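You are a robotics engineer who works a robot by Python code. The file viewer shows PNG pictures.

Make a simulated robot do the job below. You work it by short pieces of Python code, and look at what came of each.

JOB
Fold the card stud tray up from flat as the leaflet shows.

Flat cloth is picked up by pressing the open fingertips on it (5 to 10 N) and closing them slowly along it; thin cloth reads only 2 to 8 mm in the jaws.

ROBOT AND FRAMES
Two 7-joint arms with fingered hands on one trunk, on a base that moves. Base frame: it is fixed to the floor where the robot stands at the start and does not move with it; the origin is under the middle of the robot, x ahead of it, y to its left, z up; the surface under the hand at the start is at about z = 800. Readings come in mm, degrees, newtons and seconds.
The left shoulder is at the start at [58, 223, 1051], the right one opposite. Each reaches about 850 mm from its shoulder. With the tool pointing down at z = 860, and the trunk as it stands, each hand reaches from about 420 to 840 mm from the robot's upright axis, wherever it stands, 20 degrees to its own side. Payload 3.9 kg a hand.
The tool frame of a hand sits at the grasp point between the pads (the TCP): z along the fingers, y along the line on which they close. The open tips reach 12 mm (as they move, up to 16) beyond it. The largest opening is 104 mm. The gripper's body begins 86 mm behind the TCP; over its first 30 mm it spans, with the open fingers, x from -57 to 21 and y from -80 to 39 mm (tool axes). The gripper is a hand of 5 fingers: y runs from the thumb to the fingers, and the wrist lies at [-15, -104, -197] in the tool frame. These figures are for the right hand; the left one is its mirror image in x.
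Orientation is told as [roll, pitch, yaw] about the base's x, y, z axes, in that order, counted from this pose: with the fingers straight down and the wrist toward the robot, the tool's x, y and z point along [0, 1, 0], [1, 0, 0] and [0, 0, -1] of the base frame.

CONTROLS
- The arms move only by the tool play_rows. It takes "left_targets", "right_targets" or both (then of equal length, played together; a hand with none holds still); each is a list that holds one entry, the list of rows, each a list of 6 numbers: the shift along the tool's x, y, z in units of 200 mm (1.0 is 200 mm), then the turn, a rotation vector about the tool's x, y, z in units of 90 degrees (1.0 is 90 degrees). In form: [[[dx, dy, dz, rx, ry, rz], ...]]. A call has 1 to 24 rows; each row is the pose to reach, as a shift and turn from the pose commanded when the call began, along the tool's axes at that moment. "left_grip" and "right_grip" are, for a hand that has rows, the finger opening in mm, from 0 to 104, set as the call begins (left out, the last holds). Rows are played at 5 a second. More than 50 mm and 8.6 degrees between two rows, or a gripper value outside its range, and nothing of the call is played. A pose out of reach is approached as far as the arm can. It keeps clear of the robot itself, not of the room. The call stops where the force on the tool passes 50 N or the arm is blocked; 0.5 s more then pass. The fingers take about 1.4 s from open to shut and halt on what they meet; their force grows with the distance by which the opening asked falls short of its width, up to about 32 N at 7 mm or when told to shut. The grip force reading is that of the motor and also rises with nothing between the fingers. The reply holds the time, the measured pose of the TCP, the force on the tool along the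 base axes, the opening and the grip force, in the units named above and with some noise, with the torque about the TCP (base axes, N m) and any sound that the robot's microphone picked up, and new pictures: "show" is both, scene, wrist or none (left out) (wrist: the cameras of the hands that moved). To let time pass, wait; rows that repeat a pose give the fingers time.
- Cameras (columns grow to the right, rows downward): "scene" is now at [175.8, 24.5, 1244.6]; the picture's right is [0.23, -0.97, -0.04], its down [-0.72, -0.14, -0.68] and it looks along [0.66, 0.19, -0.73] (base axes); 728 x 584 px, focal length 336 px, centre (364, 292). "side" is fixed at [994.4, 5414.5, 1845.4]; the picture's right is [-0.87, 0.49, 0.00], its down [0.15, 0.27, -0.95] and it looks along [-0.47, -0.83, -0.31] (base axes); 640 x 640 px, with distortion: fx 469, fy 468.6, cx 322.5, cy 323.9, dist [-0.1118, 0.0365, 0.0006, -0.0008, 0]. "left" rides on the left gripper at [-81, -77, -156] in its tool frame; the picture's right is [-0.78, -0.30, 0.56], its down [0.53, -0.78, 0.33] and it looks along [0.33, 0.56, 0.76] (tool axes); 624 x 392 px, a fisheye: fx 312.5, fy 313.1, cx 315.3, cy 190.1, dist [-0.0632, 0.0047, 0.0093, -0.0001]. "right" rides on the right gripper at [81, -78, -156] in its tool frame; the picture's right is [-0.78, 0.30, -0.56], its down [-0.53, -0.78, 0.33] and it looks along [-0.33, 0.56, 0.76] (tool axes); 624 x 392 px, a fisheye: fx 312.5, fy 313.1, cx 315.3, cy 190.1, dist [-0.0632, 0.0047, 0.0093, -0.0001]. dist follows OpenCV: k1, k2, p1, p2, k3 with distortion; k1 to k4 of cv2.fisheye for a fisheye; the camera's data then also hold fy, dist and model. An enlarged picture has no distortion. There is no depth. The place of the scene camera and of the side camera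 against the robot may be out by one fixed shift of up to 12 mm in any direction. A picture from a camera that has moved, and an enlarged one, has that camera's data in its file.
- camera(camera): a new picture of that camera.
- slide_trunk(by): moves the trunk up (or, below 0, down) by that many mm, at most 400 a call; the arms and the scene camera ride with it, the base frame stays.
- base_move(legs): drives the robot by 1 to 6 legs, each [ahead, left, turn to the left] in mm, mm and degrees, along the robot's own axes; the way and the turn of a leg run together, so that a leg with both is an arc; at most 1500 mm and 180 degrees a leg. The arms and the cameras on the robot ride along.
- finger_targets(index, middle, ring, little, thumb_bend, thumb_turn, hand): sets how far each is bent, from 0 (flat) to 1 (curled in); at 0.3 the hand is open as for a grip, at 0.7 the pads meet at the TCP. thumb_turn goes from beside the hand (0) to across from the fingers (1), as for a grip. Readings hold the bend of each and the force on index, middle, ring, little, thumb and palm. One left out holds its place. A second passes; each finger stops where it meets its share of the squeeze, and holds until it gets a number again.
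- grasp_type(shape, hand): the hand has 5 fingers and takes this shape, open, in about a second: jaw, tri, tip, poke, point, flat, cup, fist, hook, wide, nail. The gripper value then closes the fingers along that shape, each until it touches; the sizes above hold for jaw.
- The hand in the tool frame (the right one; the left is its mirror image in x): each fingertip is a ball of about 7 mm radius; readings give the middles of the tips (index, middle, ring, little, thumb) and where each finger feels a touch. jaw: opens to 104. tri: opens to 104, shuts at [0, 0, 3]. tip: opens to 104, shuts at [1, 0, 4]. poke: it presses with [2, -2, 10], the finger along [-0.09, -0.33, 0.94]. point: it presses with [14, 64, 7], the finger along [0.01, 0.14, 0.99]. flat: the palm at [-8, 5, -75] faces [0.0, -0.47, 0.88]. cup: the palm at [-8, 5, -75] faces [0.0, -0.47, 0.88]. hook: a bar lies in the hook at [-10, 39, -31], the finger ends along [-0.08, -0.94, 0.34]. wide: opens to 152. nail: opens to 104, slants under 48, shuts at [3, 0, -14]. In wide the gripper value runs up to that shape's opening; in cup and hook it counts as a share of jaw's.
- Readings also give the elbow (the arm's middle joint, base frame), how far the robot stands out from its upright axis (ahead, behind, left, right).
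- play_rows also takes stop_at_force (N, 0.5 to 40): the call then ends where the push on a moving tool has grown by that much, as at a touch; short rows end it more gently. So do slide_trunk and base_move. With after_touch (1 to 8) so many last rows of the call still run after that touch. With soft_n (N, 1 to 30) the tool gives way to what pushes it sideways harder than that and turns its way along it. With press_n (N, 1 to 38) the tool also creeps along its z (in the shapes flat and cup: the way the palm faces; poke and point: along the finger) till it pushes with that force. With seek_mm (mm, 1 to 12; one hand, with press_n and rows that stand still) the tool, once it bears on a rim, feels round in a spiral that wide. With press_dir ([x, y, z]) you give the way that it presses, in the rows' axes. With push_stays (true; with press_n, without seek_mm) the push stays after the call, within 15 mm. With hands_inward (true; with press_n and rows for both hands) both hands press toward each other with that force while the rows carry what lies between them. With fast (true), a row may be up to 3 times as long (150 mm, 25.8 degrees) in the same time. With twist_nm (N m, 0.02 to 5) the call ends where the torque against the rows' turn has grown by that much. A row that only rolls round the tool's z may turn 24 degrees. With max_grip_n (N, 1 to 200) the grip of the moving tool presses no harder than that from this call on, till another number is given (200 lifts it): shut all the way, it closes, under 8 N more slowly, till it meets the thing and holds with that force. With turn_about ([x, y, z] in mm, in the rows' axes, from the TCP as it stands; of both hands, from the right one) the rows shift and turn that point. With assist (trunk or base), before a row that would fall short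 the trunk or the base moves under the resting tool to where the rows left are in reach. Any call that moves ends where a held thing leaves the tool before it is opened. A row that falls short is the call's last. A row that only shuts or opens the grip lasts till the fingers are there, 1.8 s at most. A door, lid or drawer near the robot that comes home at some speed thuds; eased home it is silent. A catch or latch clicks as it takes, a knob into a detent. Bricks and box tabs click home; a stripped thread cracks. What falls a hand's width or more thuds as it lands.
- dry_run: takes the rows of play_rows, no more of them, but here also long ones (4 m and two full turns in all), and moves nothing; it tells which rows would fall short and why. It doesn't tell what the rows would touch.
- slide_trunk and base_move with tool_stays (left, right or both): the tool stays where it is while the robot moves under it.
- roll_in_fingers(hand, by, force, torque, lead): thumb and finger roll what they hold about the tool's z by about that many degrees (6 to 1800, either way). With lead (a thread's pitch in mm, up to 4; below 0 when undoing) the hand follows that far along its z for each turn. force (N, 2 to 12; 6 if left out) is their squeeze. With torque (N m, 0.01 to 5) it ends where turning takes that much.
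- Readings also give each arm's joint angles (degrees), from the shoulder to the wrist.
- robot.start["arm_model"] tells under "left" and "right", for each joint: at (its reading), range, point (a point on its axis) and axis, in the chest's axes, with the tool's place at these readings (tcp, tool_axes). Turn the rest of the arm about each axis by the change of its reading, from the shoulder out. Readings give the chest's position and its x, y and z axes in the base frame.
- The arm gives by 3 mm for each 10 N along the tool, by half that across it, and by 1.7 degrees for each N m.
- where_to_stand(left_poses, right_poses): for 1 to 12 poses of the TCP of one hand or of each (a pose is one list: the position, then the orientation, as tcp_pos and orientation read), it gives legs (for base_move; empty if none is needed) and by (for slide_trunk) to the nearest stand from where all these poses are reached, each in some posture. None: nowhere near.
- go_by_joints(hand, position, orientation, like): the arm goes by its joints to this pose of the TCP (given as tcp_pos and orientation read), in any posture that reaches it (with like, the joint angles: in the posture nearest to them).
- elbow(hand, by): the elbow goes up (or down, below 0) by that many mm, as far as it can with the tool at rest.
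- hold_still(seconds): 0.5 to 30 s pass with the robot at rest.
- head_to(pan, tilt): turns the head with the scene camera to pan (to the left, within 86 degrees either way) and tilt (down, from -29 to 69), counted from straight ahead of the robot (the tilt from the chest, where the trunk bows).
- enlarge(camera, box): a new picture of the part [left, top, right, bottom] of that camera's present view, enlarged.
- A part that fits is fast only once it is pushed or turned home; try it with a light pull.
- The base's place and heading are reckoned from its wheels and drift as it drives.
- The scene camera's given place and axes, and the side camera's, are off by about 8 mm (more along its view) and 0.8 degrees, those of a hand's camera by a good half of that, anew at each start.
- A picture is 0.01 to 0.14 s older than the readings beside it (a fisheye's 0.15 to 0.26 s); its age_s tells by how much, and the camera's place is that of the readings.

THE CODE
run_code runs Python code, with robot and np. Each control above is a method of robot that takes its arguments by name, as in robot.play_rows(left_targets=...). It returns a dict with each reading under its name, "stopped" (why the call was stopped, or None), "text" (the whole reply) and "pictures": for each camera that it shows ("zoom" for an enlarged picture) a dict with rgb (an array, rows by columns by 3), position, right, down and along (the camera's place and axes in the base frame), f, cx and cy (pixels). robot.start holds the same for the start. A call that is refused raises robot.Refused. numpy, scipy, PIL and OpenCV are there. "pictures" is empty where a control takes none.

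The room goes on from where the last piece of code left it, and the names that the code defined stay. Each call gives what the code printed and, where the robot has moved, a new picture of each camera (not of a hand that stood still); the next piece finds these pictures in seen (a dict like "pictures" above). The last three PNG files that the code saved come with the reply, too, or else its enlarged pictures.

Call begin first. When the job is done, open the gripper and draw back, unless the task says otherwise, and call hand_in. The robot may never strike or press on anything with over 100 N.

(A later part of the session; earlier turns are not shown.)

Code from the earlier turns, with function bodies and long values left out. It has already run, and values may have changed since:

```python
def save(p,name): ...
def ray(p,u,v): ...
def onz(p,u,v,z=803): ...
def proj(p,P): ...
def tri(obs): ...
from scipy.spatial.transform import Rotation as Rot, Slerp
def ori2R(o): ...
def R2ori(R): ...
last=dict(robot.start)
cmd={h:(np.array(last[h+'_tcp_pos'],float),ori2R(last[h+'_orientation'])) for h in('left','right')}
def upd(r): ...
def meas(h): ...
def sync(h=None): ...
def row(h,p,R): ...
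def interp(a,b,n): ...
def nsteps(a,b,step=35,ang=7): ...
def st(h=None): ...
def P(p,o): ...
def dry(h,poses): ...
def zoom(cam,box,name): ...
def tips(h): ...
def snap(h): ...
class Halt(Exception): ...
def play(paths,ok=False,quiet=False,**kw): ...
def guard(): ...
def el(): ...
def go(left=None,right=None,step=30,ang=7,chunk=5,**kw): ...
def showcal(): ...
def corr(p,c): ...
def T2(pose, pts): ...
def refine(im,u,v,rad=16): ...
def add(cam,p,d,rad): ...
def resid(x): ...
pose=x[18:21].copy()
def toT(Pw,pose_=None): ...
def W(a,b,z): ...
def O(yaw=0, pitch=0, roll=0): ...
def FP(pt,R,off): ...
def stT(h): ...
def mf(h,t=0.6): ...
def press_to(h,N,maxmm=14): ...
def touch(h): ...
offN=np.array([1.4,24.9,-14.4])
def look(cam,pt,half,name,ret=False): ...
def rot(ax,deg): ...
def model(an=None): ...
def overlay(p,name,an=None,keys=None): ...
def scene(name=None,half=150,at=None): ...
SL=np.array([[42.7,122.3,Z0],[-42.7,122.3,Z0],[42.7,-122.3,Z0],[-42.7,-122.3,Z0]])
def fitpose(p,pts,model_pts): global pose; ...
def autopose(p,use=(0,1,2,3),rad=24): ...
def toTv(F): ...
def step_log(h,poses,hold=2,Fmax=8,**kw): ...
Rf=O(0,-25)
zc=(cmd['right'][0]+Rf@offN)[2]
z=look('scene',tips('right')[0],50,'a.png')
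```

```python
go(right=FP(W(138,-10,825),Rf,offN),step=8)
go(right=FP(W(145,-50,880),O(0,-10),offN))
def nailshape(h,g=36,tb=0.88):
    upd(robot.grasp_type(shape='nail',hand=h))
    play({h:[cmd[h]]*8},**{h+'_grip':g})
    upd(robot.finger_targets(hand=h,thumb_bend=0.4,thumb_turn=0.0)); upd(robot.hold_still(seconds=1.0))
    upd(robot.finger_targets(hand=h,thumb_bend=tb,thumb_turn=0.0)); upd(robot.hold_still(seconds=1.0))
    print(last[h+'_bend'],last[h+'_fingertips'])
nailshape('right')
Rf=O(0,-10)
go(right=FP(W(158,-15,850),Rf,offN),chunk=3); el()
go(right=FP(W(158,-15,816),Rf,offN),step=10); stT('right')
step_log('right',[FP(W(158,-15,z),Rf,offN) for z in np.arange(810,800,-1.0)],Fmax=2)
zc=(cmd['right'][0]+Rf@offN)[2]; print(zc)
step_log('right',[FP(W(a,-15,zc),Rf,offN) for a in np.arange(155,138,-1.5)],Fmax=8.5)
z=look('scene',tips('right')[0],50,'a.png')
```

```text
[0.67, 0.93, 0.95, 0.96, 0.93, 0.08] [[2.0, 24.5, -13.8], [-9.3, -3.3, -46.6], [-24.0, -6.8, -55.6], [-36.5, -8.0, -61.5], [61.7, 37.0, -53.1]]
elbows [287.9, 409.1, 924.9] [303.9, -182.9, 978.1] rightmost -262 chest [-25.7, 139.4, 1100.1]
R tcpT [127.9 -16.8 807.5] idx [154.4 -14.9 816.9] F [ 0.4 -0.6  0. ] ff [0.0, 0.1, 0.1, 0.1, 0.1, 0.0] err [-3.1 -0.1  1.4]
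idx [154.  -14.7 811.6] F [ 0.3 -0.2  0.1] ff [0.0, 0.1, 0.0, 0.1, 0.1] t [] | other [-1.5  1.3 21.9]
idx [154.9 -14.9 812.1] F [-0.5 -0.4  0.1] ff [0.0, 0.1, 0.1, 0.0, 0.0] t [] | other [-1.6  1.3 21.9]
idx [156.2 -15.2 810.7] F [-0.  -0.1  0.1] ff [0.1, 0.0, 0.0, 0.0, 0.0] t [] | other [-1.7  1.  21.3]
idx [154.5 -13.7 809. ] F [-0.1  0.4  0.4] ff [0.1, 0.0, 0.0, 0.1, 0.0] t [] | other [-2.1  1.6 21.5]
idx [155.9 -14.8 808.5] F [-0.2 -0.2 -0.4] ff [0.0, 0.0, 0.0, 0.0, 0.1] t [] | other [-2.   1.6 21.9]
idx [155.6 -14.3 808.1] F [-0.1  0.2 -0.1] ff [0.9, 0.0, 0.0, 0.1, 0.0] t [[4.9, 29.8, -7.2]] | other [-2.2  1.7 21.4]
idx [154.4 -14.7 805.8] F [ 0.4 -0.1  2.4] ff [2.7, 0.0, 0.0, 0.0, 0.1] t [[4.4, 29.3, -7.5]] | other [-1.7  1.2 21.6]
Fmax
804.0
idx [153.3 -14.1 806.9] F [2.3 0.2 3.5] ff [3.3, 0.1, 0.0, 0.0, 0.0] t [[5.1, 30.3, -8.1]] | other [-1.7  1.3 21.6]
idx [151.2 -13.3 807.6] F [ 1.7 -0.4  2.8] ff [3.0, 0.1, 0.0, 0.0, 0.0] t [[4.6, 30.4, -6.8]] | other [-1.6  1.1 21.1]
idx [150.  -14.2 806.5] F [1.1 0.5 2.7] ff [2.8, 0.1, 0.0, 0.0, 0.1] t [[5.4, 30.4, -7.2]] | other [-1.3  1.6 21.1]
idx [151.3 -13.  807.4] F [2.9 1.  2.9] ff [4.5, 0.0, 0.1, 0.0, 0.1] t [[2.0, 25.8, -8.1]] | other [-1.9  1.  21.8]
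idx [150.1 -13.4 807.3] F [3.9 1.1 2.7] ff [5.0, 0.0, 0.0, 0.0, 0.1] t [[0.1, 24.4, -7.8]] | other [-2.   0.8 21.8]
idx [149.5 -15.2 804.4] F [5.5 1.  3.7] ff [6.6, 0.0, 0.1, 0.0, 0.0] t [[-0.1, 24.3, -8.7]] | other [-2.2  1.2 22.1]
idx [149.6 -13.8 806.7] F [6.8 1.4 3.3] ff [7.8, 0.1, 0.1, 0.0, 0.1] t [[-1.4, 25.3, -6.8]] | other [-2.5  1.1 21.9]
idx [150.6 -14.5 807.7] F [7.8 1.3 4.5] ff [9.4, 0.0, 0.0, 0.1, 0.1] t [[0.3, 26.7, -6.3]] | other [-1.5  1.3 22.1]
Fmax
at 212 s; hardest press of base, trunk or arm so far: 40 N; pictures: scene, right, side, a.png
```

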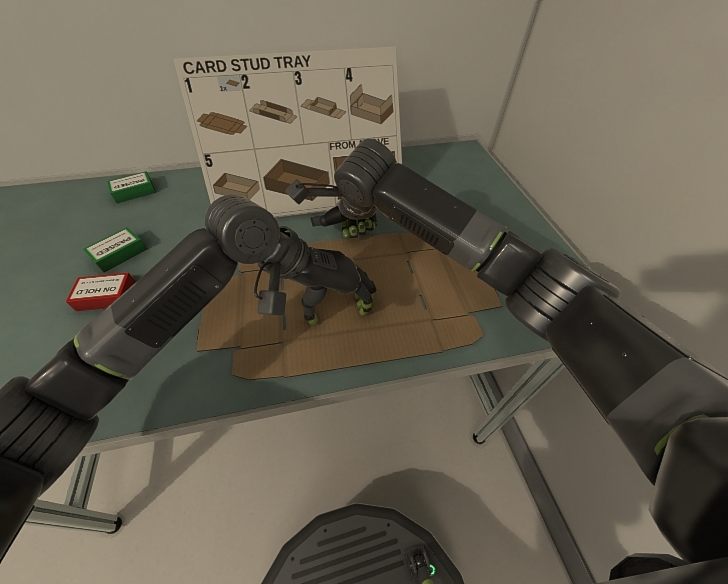

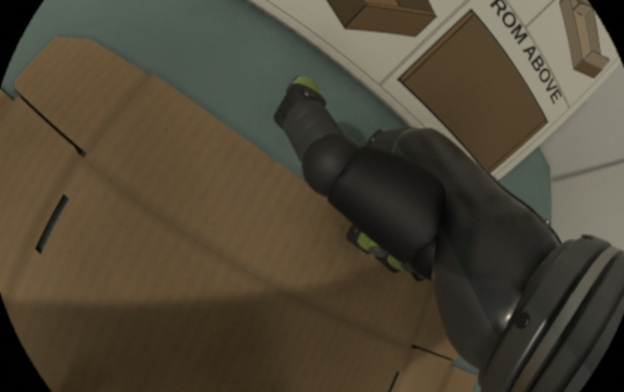

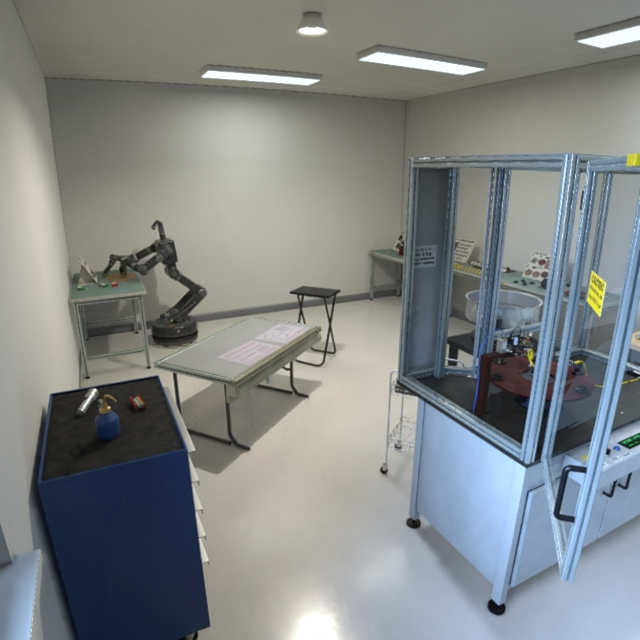

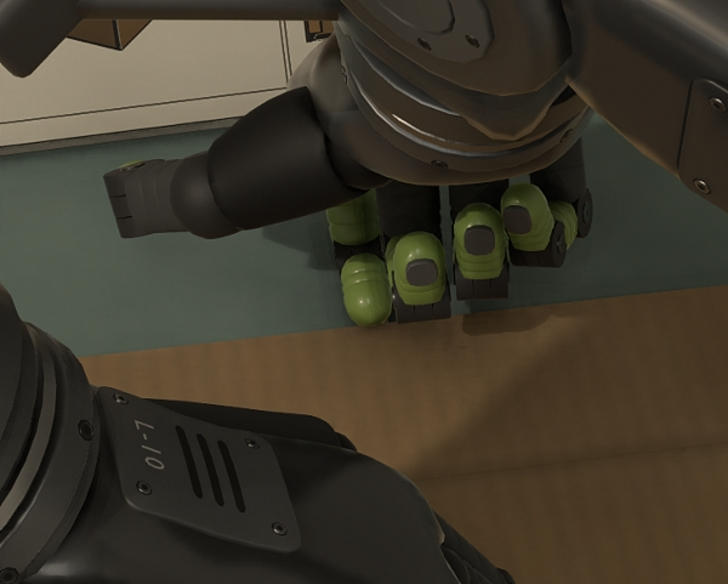

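```python
offT=np.array([3,22,-6.5])
N0=toT(cmd['right'][0]+cmd['right'][1]@offT); print(N0)
def farpose(th,dr=0,pitch=None,b=None):
    t=np.radians(th); pitch=-10-min(th,12) if pitch is None else pitch
    return FP(W(N0[0]+61*(np.cos(t)-1)+dr*np.cos(t),N0[1] if b is None else b,N0[2]+2+(61+dr)*np.sin(t)),O(0,pitch),offT)
step_log('right',[farpose(t) for t in [0,2,4,6,8,10,13,16,20,24,28]],Fmax=13,hold=1)
z=look('scene',tips('right')[0],70,'a.png')
```

```text
[140.3 -13.4 796.7]
idx [150.3 -14.6 808.1] F [7.4 1.9 2.1] ff [8.1, 0.1, 0.0, 0.1, 0.0] t [[-0.8, 26.6, -6.9]] | other [-2.3  0.8 22.1]
idx [149.4 -14.2 807.8] F [7.6 2.2 0.6] ff [7.2, 0.0, 0.0, 0.1, 0.0] t [[-0.4, 28.0, -6.4]] | other [-2.3  1.5 22.2]
idx [149.9 -15.  809.5] F [ 7.9  1.1 -0.9] ff [7.0, 0.1, 0.0, 0.0, 0.0] t [[-1.6, 28.7, -5.5]] | other [-2.8  0.4 22.5]
idx [150.  -14.9 810.4] F [ 8.2  2.4 -0.8] ff [8.0, 0.0, 0.0, 0.0, 0.0] t [[-2.7, 29.2, -5.9]] | other [-3.4  1.2 22.6]
idx [150.4 -15.2 811.6] F [ 6.7  2.4 -0.9] ff [6.6, 0.0, 0.0, 0.0, 0.1] t [[-3.1, 29.0, -4.8]] | other [-3.   1.  20.9]
idx [148.3 -15.4 813.7] F [ 7.   0.6 -1.7] ff [7.3, 0.0, 0.0, 0.0, 0.1] t [[-3.7, 28.8, -5.7]] | other [-2.8  1.  21.9]
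idx [148.8 -16.  815. ] F [ 8.9 -0.1 -2.1] ff [8.0, 0.0, 0.1, 0.0, 0.0] t [[-3.3, 30.0, -5.0]] | other [-3.2  0.5 22.4]
idx [148.1 -15.8 817.2] F [ 8.4  0.8 -1.9] ff [7.4, 0.0, 0.0, 0.0, 0.0] t [[-3.0, 30.3, -4.8]] | other [-2.7  1.8 22.3]
idx [139.9 -14.9 826.5] F [ 0.7 -0.   0.3] ff [0.1, 0.0, 0.0, 0.1, 0.1] t [] | other [-2.1  2.7 23.3]
idx [136.8 -13.7 831. ] F [0.5 0.3 0. ] ff [0.0, 0.0, 0.0, 0.1, 0.0] t [] | other [-3.5 -0.4 23.5]
idx [135.7 -14.7 833.9] F [-0.4 -1.2 -0.1] ff [0.0, 0.0, 0.0, 0.1, 0.1] t [] | other [-2.1  1.3 23.2]
at 221 s; hardest press of base, trunk or arm so far: 40 N; pictures: scene, right, side, a.png
```

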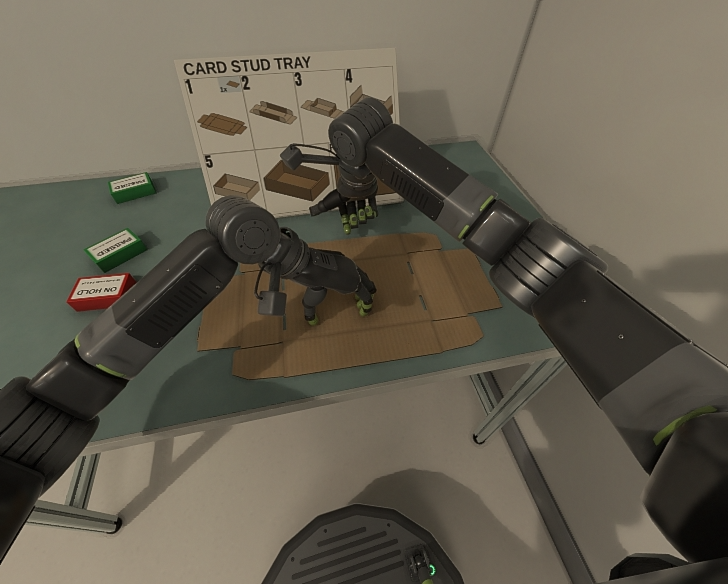

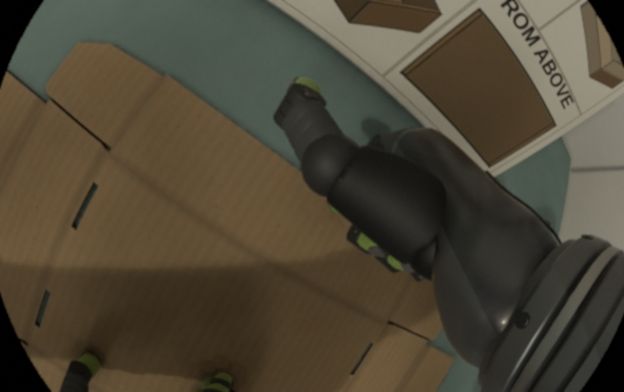

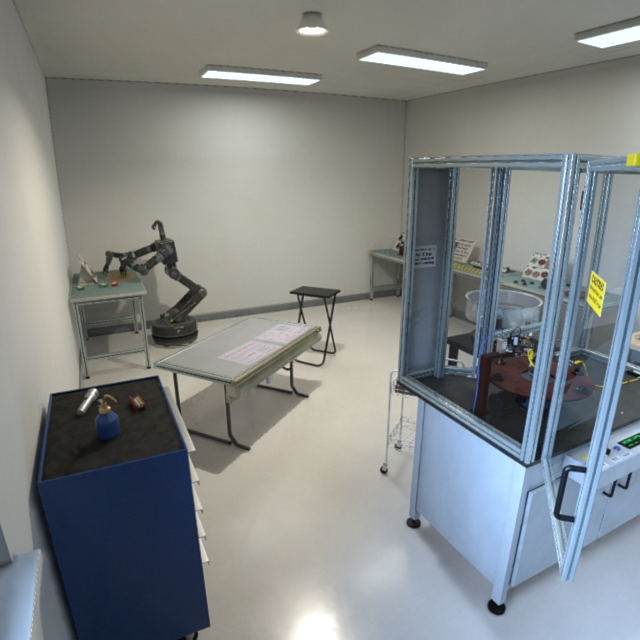

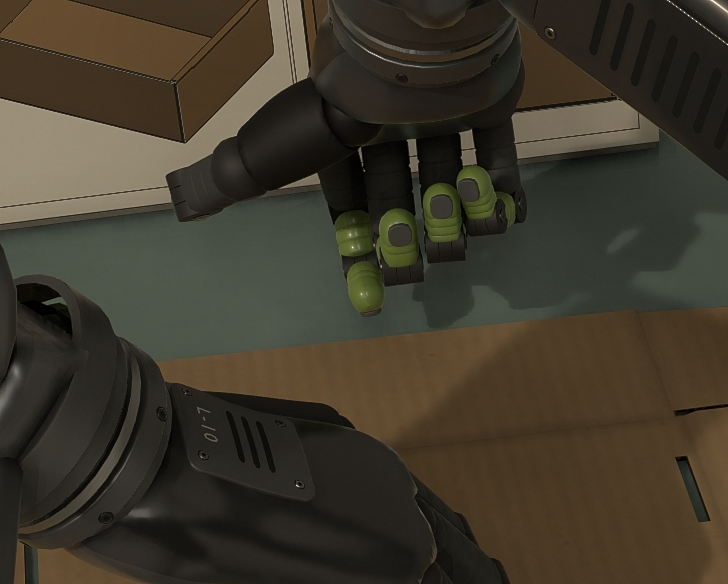

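```python
go(right=FP(W(130,-110,900),O(0,0),offN),chunk=3); el()
sync('left'); p,R=cmd['left']; go(left=(p+[0,0,8],R),step=3); go(left=(p+[0,0,25],R),step=8); go(left=(p+[0,90,110],R)); el()
r=upd(robot.base_move(legs=[[-70,0,0]])); sync(); print(last['robot x, y, heading']); el()
upd(robot.head_to(pan=-14,tilt=45))
z=scene('b.png',170); autopose(z,use=(2,3,1)); overlay(z,'a.png')
```

```text
elbows [288.5, 412.7, 922.9] [246.3, -278.9, 976.4] rightmost -356 chest [-26.4, 138.5, 1101.6]
elbows [289.1, 473.1, 962.2] [246.3, -278.9, 976.4] rightmost -357 chest [-23.8, 138.1, 1101.3]
[-99.5, 137.6, 0.2]
elbows [222.4, 475.1, 963.5] [178.7, -279.1, 976.3] rightmost -362 chest [-93.9, 137.5, 1100.8]
pose [478.8  26.7  -4.8] res [-0.3  0.   0.2 -0.4  0.   0.4]
pose [478.8  26.7  -4.8] res [-0.3  0.   0.2 -0.4  0.   0.4]
at 229 s; hardest press of base, trunk or arm so far: 40 N; pictures: scene, right, left, side, b.png, a.png
```

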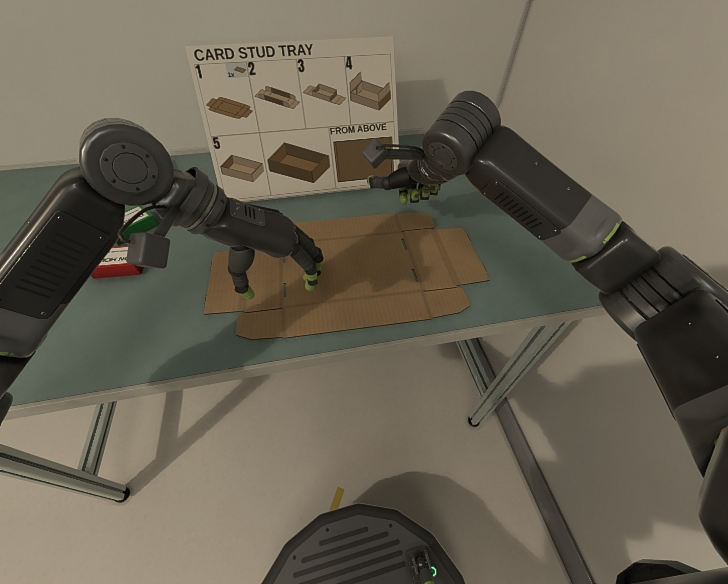

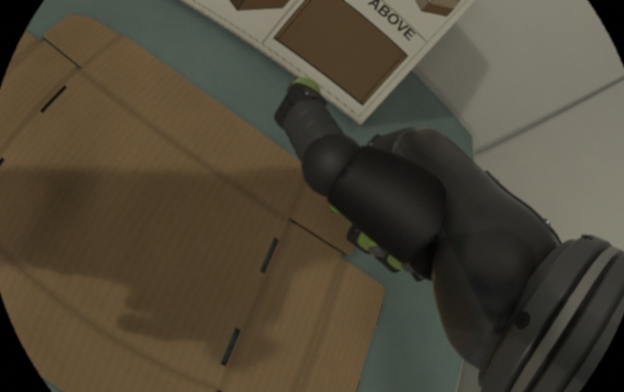

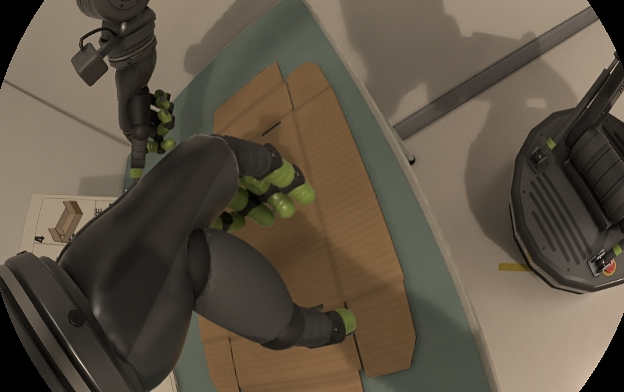

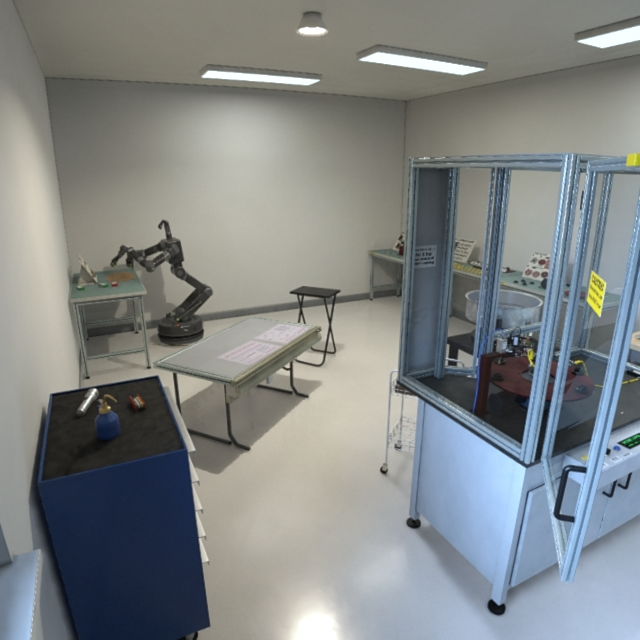

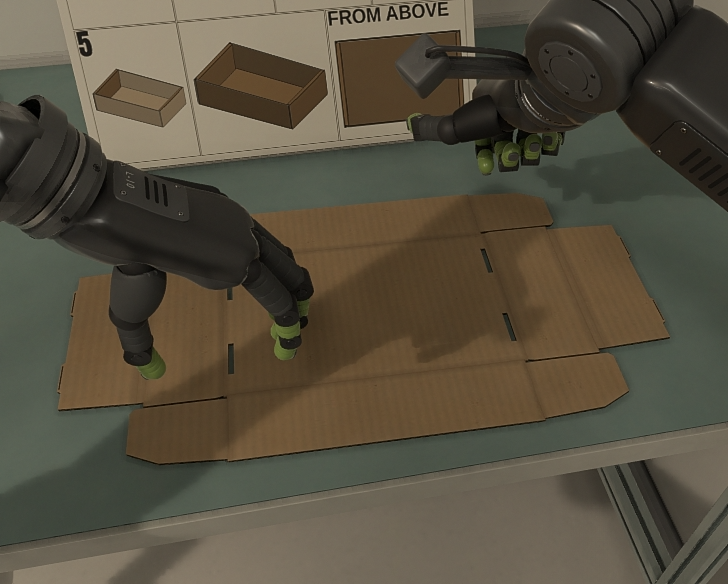

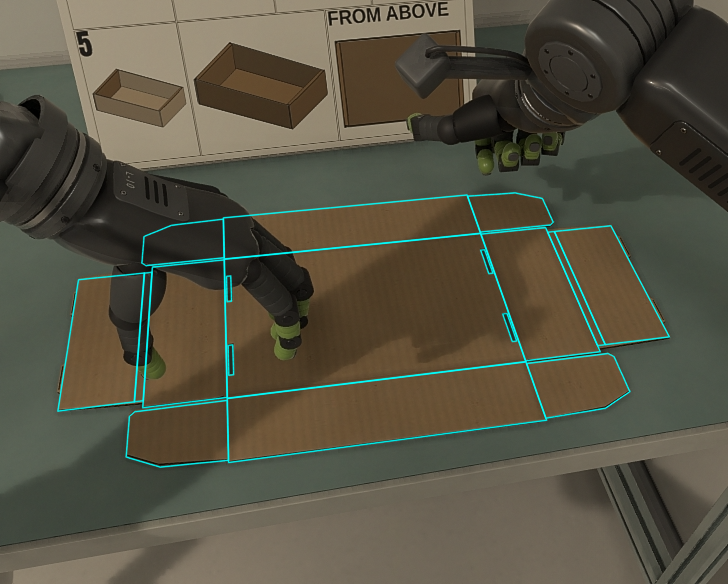

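```python
e1,e2=onz(z,0,546,800),onz(z,727,421,800); print(e1,e2,np.degrees(np.arctan2(-(e1-e2)[0],(e1-e2)[1])),toT(e1),toT(e2))
def edge_x(y): return e2[0]+(e1[0]-e2[0])*(y-e2[1])/(e1[1]-e2[1])
tgt=np.array([edge_x(55)+83+14,55,-3.0]); print(tgt)
def hold_left(a,b,yaw,N,g=None,z0=880):
    kw={'left_grip':g} if g is not None else {}
    go(left=(W(a,b,z0),O(yaw)),**kw)
    go(left=(W(a,b,824),O(yaw)),step=20)
    go(left=(W(a,b,806),O(yaw)),step=2,stop_at_force=3,quiet=True)
    r=play({'left':[cmd['left']]*15},press_n=N,push_stays=True); print('hold',toT(meas('left')[0]),last['left_contact_force'],last['left_finger forces'])
go(right=FP(W(100,-190,930),O(0,0),offN),chunk=3); el()
hold_left(10,50,-85,8,g=100)
def drag(h,tgt,N=8,step=6):
    global pose
    p,R=cmd[h]; pt=toT(p); dy=tgt[2]-pose[2]
    q=(T2(tgt,pt)[0],Rot.from_euler('z',dy,degrees=True).as_matrix()@R)
    n=nsteps(cmd[h],q,step,2); assert n<=22,n
    r=play({h:interp(cmd[h],q,n)+[q]*2},press_n=N); guard()
    pose=np.array(tgt,float)
drag('left',tgt); st('left'); el()
z=scene('b.png',170); autopose(z,use=(2,3)); overlay(z,'a.png')
```

```text
[316.9 326.7 800. ] [ 290.4 -230.6  800. ] -2.7207671539017717 [-186.4  285.4  800. ] [-166.3 -272.1  800. ]
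[401.  55.  -3.]
elbows [222.4, 475.1, 963.5] [178.6, -292.1, 999.2] rightmost -375 chest [-94.3, 137.0, 1100.8]
hold [ 11.   49.  812.6] [0.4, 0.5, 8.5] [0.0, 7.2, 0.0, 0.1, 0.4, 0.1]
L p [415.5 101.5 814.3] o [  0.5  -1.3 -87.8] F [ 3.5 -0.7  7.6] ff [0.0, 7.6, 0.0, 0.0, 0.9, 0.0] op 97.1 err [0. 0. 0.]
elbows [219.3, 422.9, 929.3] [174.9, -297.2, 999.3] rightmost -375 chest [-93.6, 137.7, 1102.5]
code12:19: RuntimeWarning: invalid value encountered in scalar divide
  u,v=(w*xx).sum()/w.sum(),(w*yy).sum()/w.sum()
numpy/_core/fromnumeric.py:3860: RuntimeWarning: Mean of empty slice.
  return _methods._mean(a, axis=axis, dtype=dtype,
numpy/_core/_methods.py:144: RuntimeWarning: invalid value encountered in scalar divide
  ret = ret.dtype.type(ret / rcount)
Traceback (most recent call last):
  File "code31", line 21, in <module>
    z=scene('b.png',170); autopose(z,use=(2,3)); overlay(z,'a.png')
                          ~~~~~~~~^^^^^^^^^^^^^
  File "code22", line 43, in autopose
    fitpose(p,pts,SL[list(use)])
    ~~~~~~~^^^^^^^^^^^^^^^^^^^^^
  File "code22", line 39, in fitpose
    s=least_squares(lambda x:(T2(x,model_pts)-Wp)[:,:2].ravel(),pose); pose=s.x.copy(); print('pose',pose,'res',s.fun)
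ValueError: Residuals are not finite in the initial point.
at 245 s; hardest press of base, trunk or arm so far: 40 N; pictures: scene, right, left, side, b.png
```

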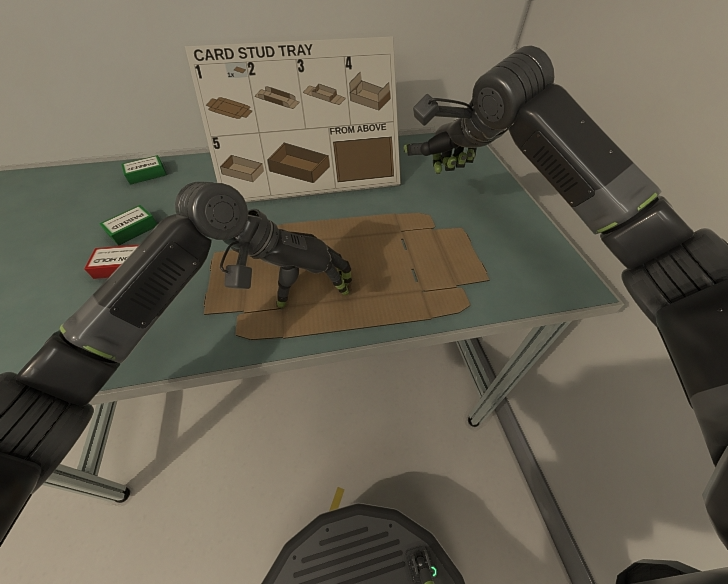

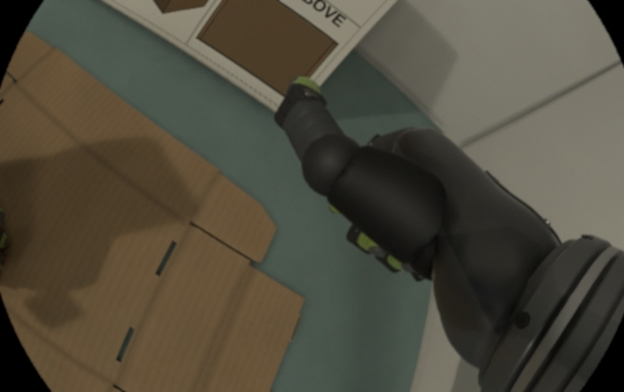

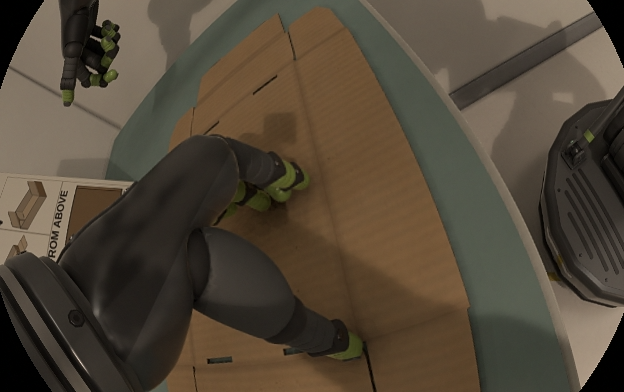

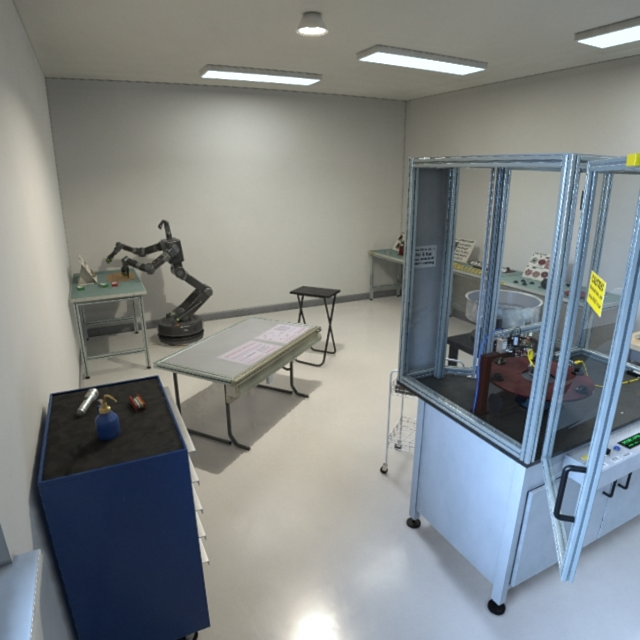

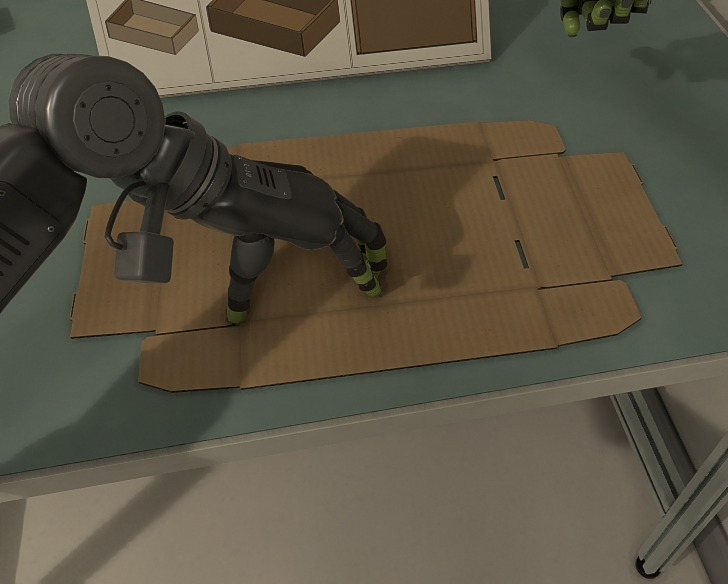

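```python
pose=np.array([478.8,26.7,-4.8])
p,R=cmd['left']; go(left=(p+[0,0,8],R),step=4); go(left=(p+[20,0,60],R))
upd(robot.grasp_type(shape='wide',hand='left')); upd(robot.hold_still(seconds=1)); print(last['left_fingertips'],last['left_bend'],last['left_opening'])
z=scene('b.png',170); autopose(z,use=(2,3))
def hold_left(a,b,yaw,N,g=None,z0=870,pitch=0,roll=0):
    kw={'left_grip':g} if g is not None else {}
    R=O(yaw,pitch,roll)
    go(left=(W(a,b,z0),R),**kw)
    low=(np.array(last['left_fingertips'])@R.T)[:,2].min()
    go(left=(W(a,b,820-low),R),step=20)
    go(left=(W(a,b,803-low),R),step=2,stop_at_force=3,quiet=True)
    r=play({'left':[cmd['left']]*15},press_n=N,push_stays=True); print('hold',toT(meas('left')[0]),last['left_contact_force'],last['left_finger forces'],r.get('left_touch'),last['left_fingertips'])
hold_left(0,25,-88,12); el()
```

```text
[[-5.9, 82.7, -13.7], [10.1, 83.3, -12.8], [28.1, 83.4, -16.7], [45.0, 75.1, -34.7], [0.7, -82.4, -15.2]] [0.14, 0.16, 0.13, 0.02, 0.0, 1.0] 150.5
pose [479.3  26.8  -5. ] res [-0.5  0.   0.5 -0. ]
pose [479.3  26.8  -5. ] res [-0.5  0.   0.5 -0. ]
hold [ -2.2  26.5 795.9] [-0.6, 3.1, 12.1] [0.1, 10.9, 0.0, 0.1, 0.9, 0.1] [None, [10.0, 87.3, -5.9], None, None, [0.1, -83.4, -9.1]] [[-5.9, 82.7, -13.7], [10.1, 83.3, -12.8], [28.1, 83.4, -16.7], [46.3, 76.1, -36.2], [-0.5, -84.0, -16.2]]
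elbows [253.3, 336.3, 994.0] [175.6, -293.0, 1002.0] rightmost -375 chest [-94.5, 138.2, 1101.5]
at 256 s; hardest press of base, trunk or arm so far: 40 N; pictures: scene, left, side, b.png
```

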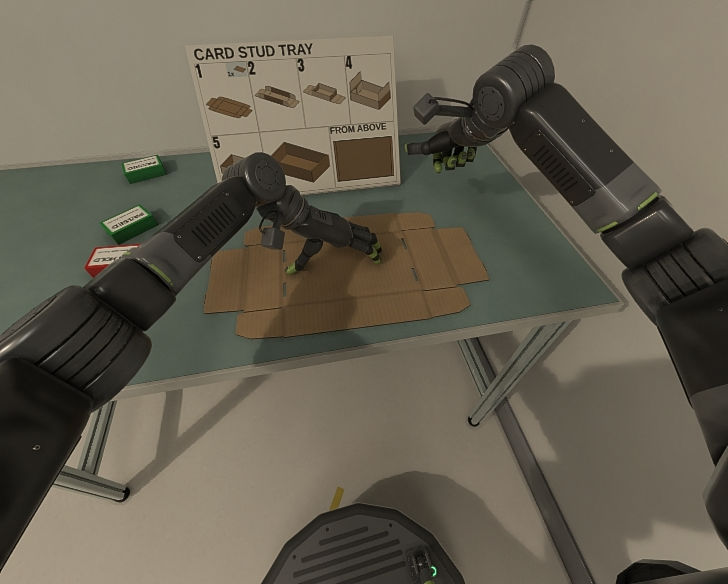

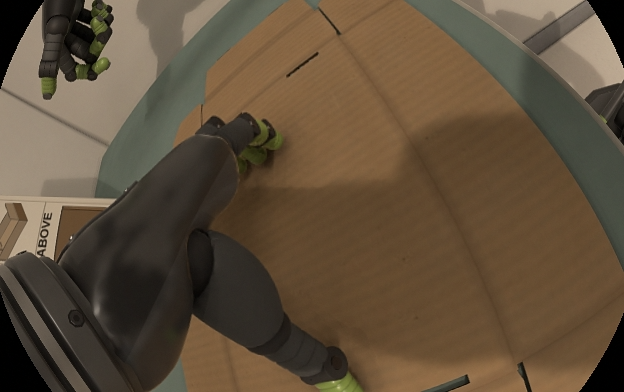

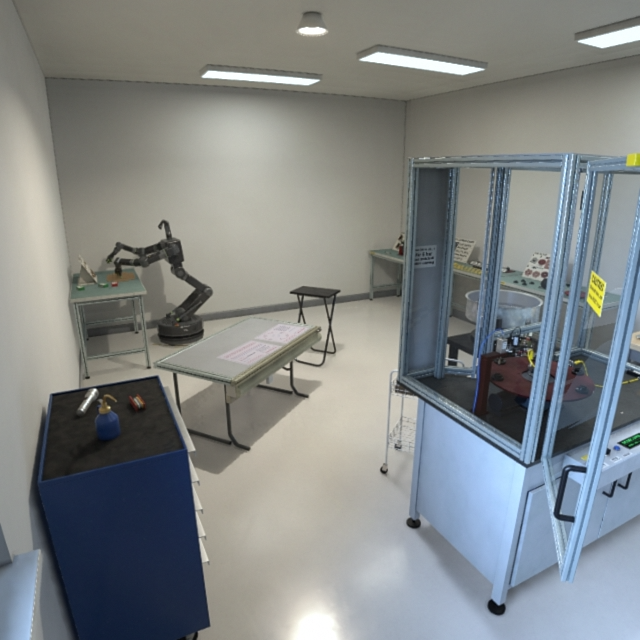

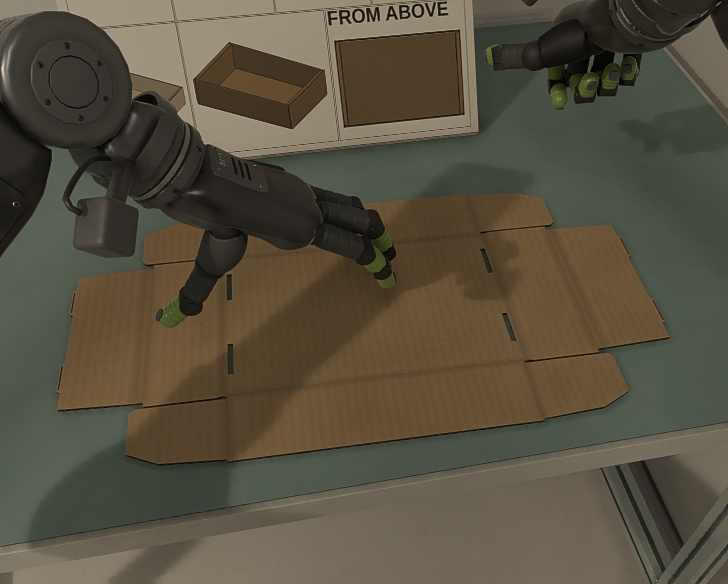

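```python
sync('left'); p,R=cmd['left']; go(left=(p+[0,0,8],R),step=4); go(left=(p+[0,0,35],R))
upd(robot.finger_targets(hand='left',index=0.03,middle=0.03,ring=0.03,little=0.03)); upd(robot.hold_still(seconds=0.7)); print(last['left_fingertips'])
hold_left(0,28,-88,12,z0=830); el()
p0=cmd['left'][0].copy(); pose0=pose.copy()
drag('left',tgt,N=12); st('left'); el()
z=scene('b.png',170); overlay(z,'a.png')
```

```text
[[-11.6, 93.1, -21.3], [9.1, 102.0, -15.7], [31.4, 94.3, -20.1], [51.9, 74.2, -34.6], [-0.4, -84.1, -14.5]]
hold [  1.3  25.9 793.1] [-0.2, 0.8, 12.9] [0.0, 9.5, 0.0, 0.1, 2.8, 0.0] [None, [11.3, 101.6, -9.9], None, None, [0.6, -83.9, -10.3]] [[-11.6, 93.1, -21.3], [10.5, 101.7, -15.3], [31.4, 94.3, -20.1], [51.9, 74.2, -34.6], [-0.4, -83.8, -16.2]]
elbows [257.8, 335.2, 1003.6] [176.0, -296.0, 1001.6] rightmost -375 chest [-93.4, 137.8, 1100.4]
L p [405.1  81.4 788.7] o [  0.2   1.7 -91. ] F [ 4.1 -2.2 12.1] ff [1.6, 0.2, 3.8, 0.0, 6.5, 0.0] op 163.8 err [0. 0. 0.]
elbows [243.4, 430.7, 976.8] [173.4, -295.1, 997.6] rightmost -376 chest [-92.1, 137.4, 1099.8]
at 270 s; hardest press of base, trunk or arm so far: 40 N; pictures: scene, left, side, b.png, a.png
```

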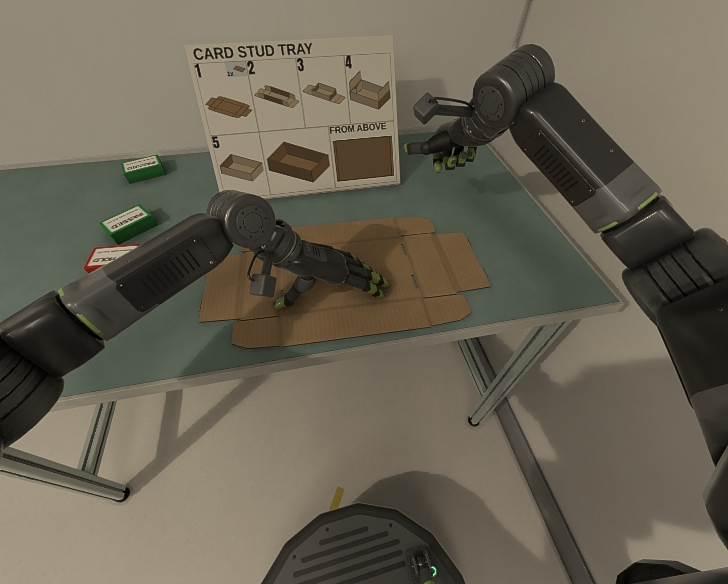

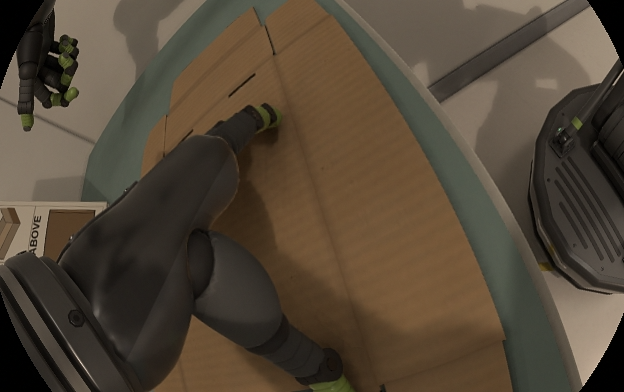

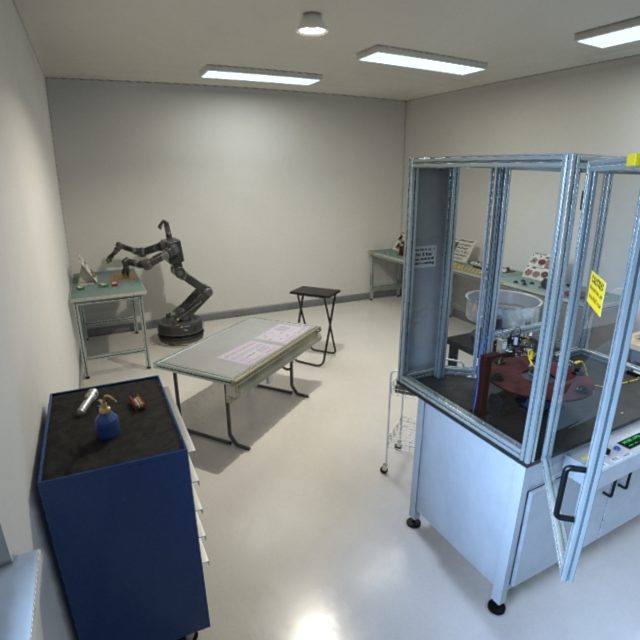

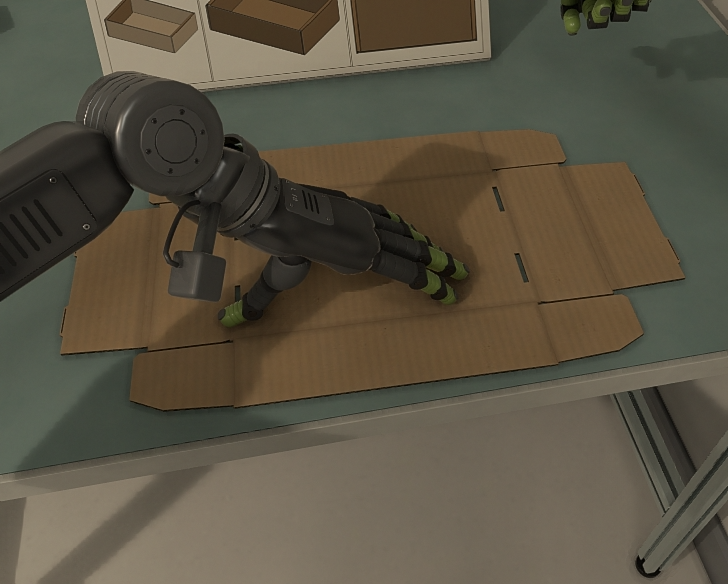

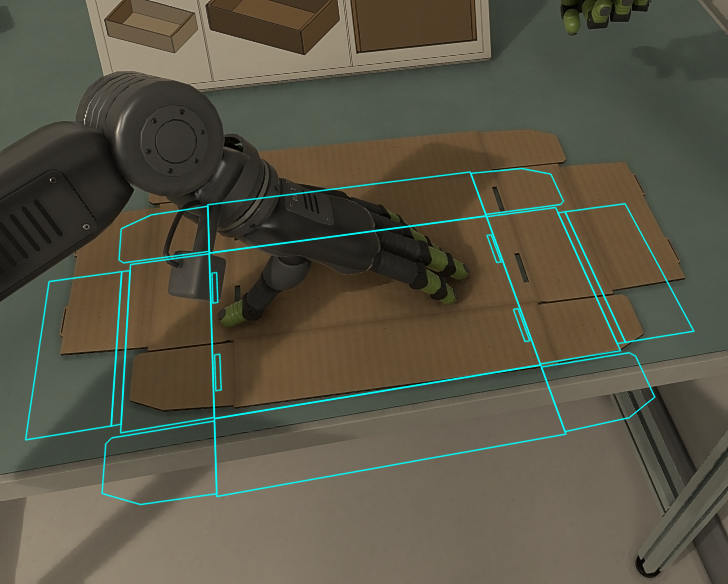

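```python
sync('left'); p,R=cmd['left']; go(left=(p+[0,0,14],R),step=4); go(left=(p+[30,0,50],R)); go(left=(p+[50,170,130],O(-70))); el()
pose=np.array([460,30,-4.])
z=scene('b.png',170); print(proj(z,T2(pose,SL)))
```

```text
STOPPED: stopped in row 4 (left hand): the held thing left the tool; the commanded pose is now the measured one
Traceback (most recent call last):
  File "code34", line 2, in <module>
    sync('left'); p,R=cmd['left']; go(left=(p+[0,0,14],R),step=4); go(left=(p+[30,0,50],R)); go(left=(p+[50,170,130],O(-70))); el()
                                   ~~^^^^^^^^^^^^^^^^^^^^^^^^^^^^
  File "code11", line 15, in go
    r=play({h:Pp[i:i+chunk] for h,Pp in paths.items()},**kw)
  File "code10", line 16, in play
    if not ('as much as was asked' in r['stopped'] or ok): raise Halt(r['stopped'])
                                                           ^^^^^^^^^^^^^^^^^^^^^^^^
Halt: stopped in row 4 (left hand): the held thing left the tool; the commanded pose is now the measured one
at 271 s; hardest press of base, trunk or arm so far: 40 N; pictures: scene, left, side
```

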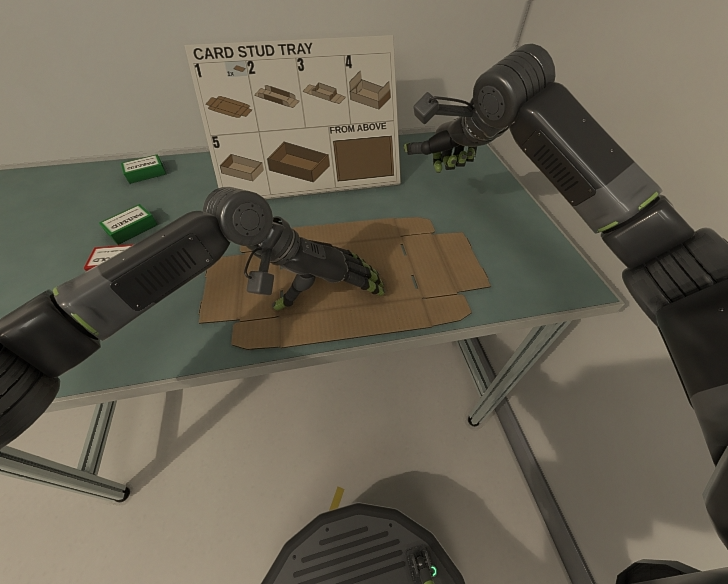

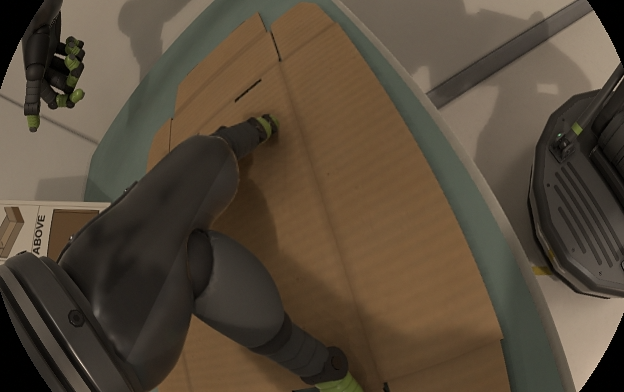

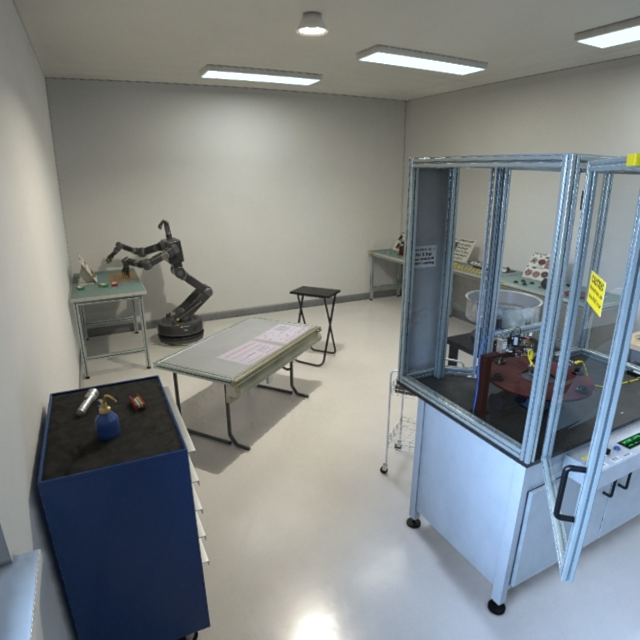

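```python
p,R=cmd['left']; go(left=(p+[0,0,45],R),ok=True); go(left=(p+[50,170,130],O(-70))); el()
pose=np.array([460,30,-4.])
z=scene('b.png',170); print(proj(z,T2(pose,SL)))
autopose(z,use=(2,3,1)); overlay(z,'a.png')
```

```text
elbows [209.9, 545.1, 1039.9] [173.4, -295.1, 997.6] rightmost -375 chest [-92.8, 137.7, 1099.8]
[[224.  287.3]
 [227.1 361.5]
 [486.8 256.6]
 [511.6 324.6]]
pose [461.2  33.5  -4.6] res [-0.5 -0.1  0.5 -0.3 -0.   0.3]
pose [461.2  33.5  -4.6] res [-0.5 -0.1  0.5 -0.3 -0.   0.3]
at 275 s; hardest press of base, trunk or arm so far: 40 N; pictures: scene, left, side, b.png, a.png
```

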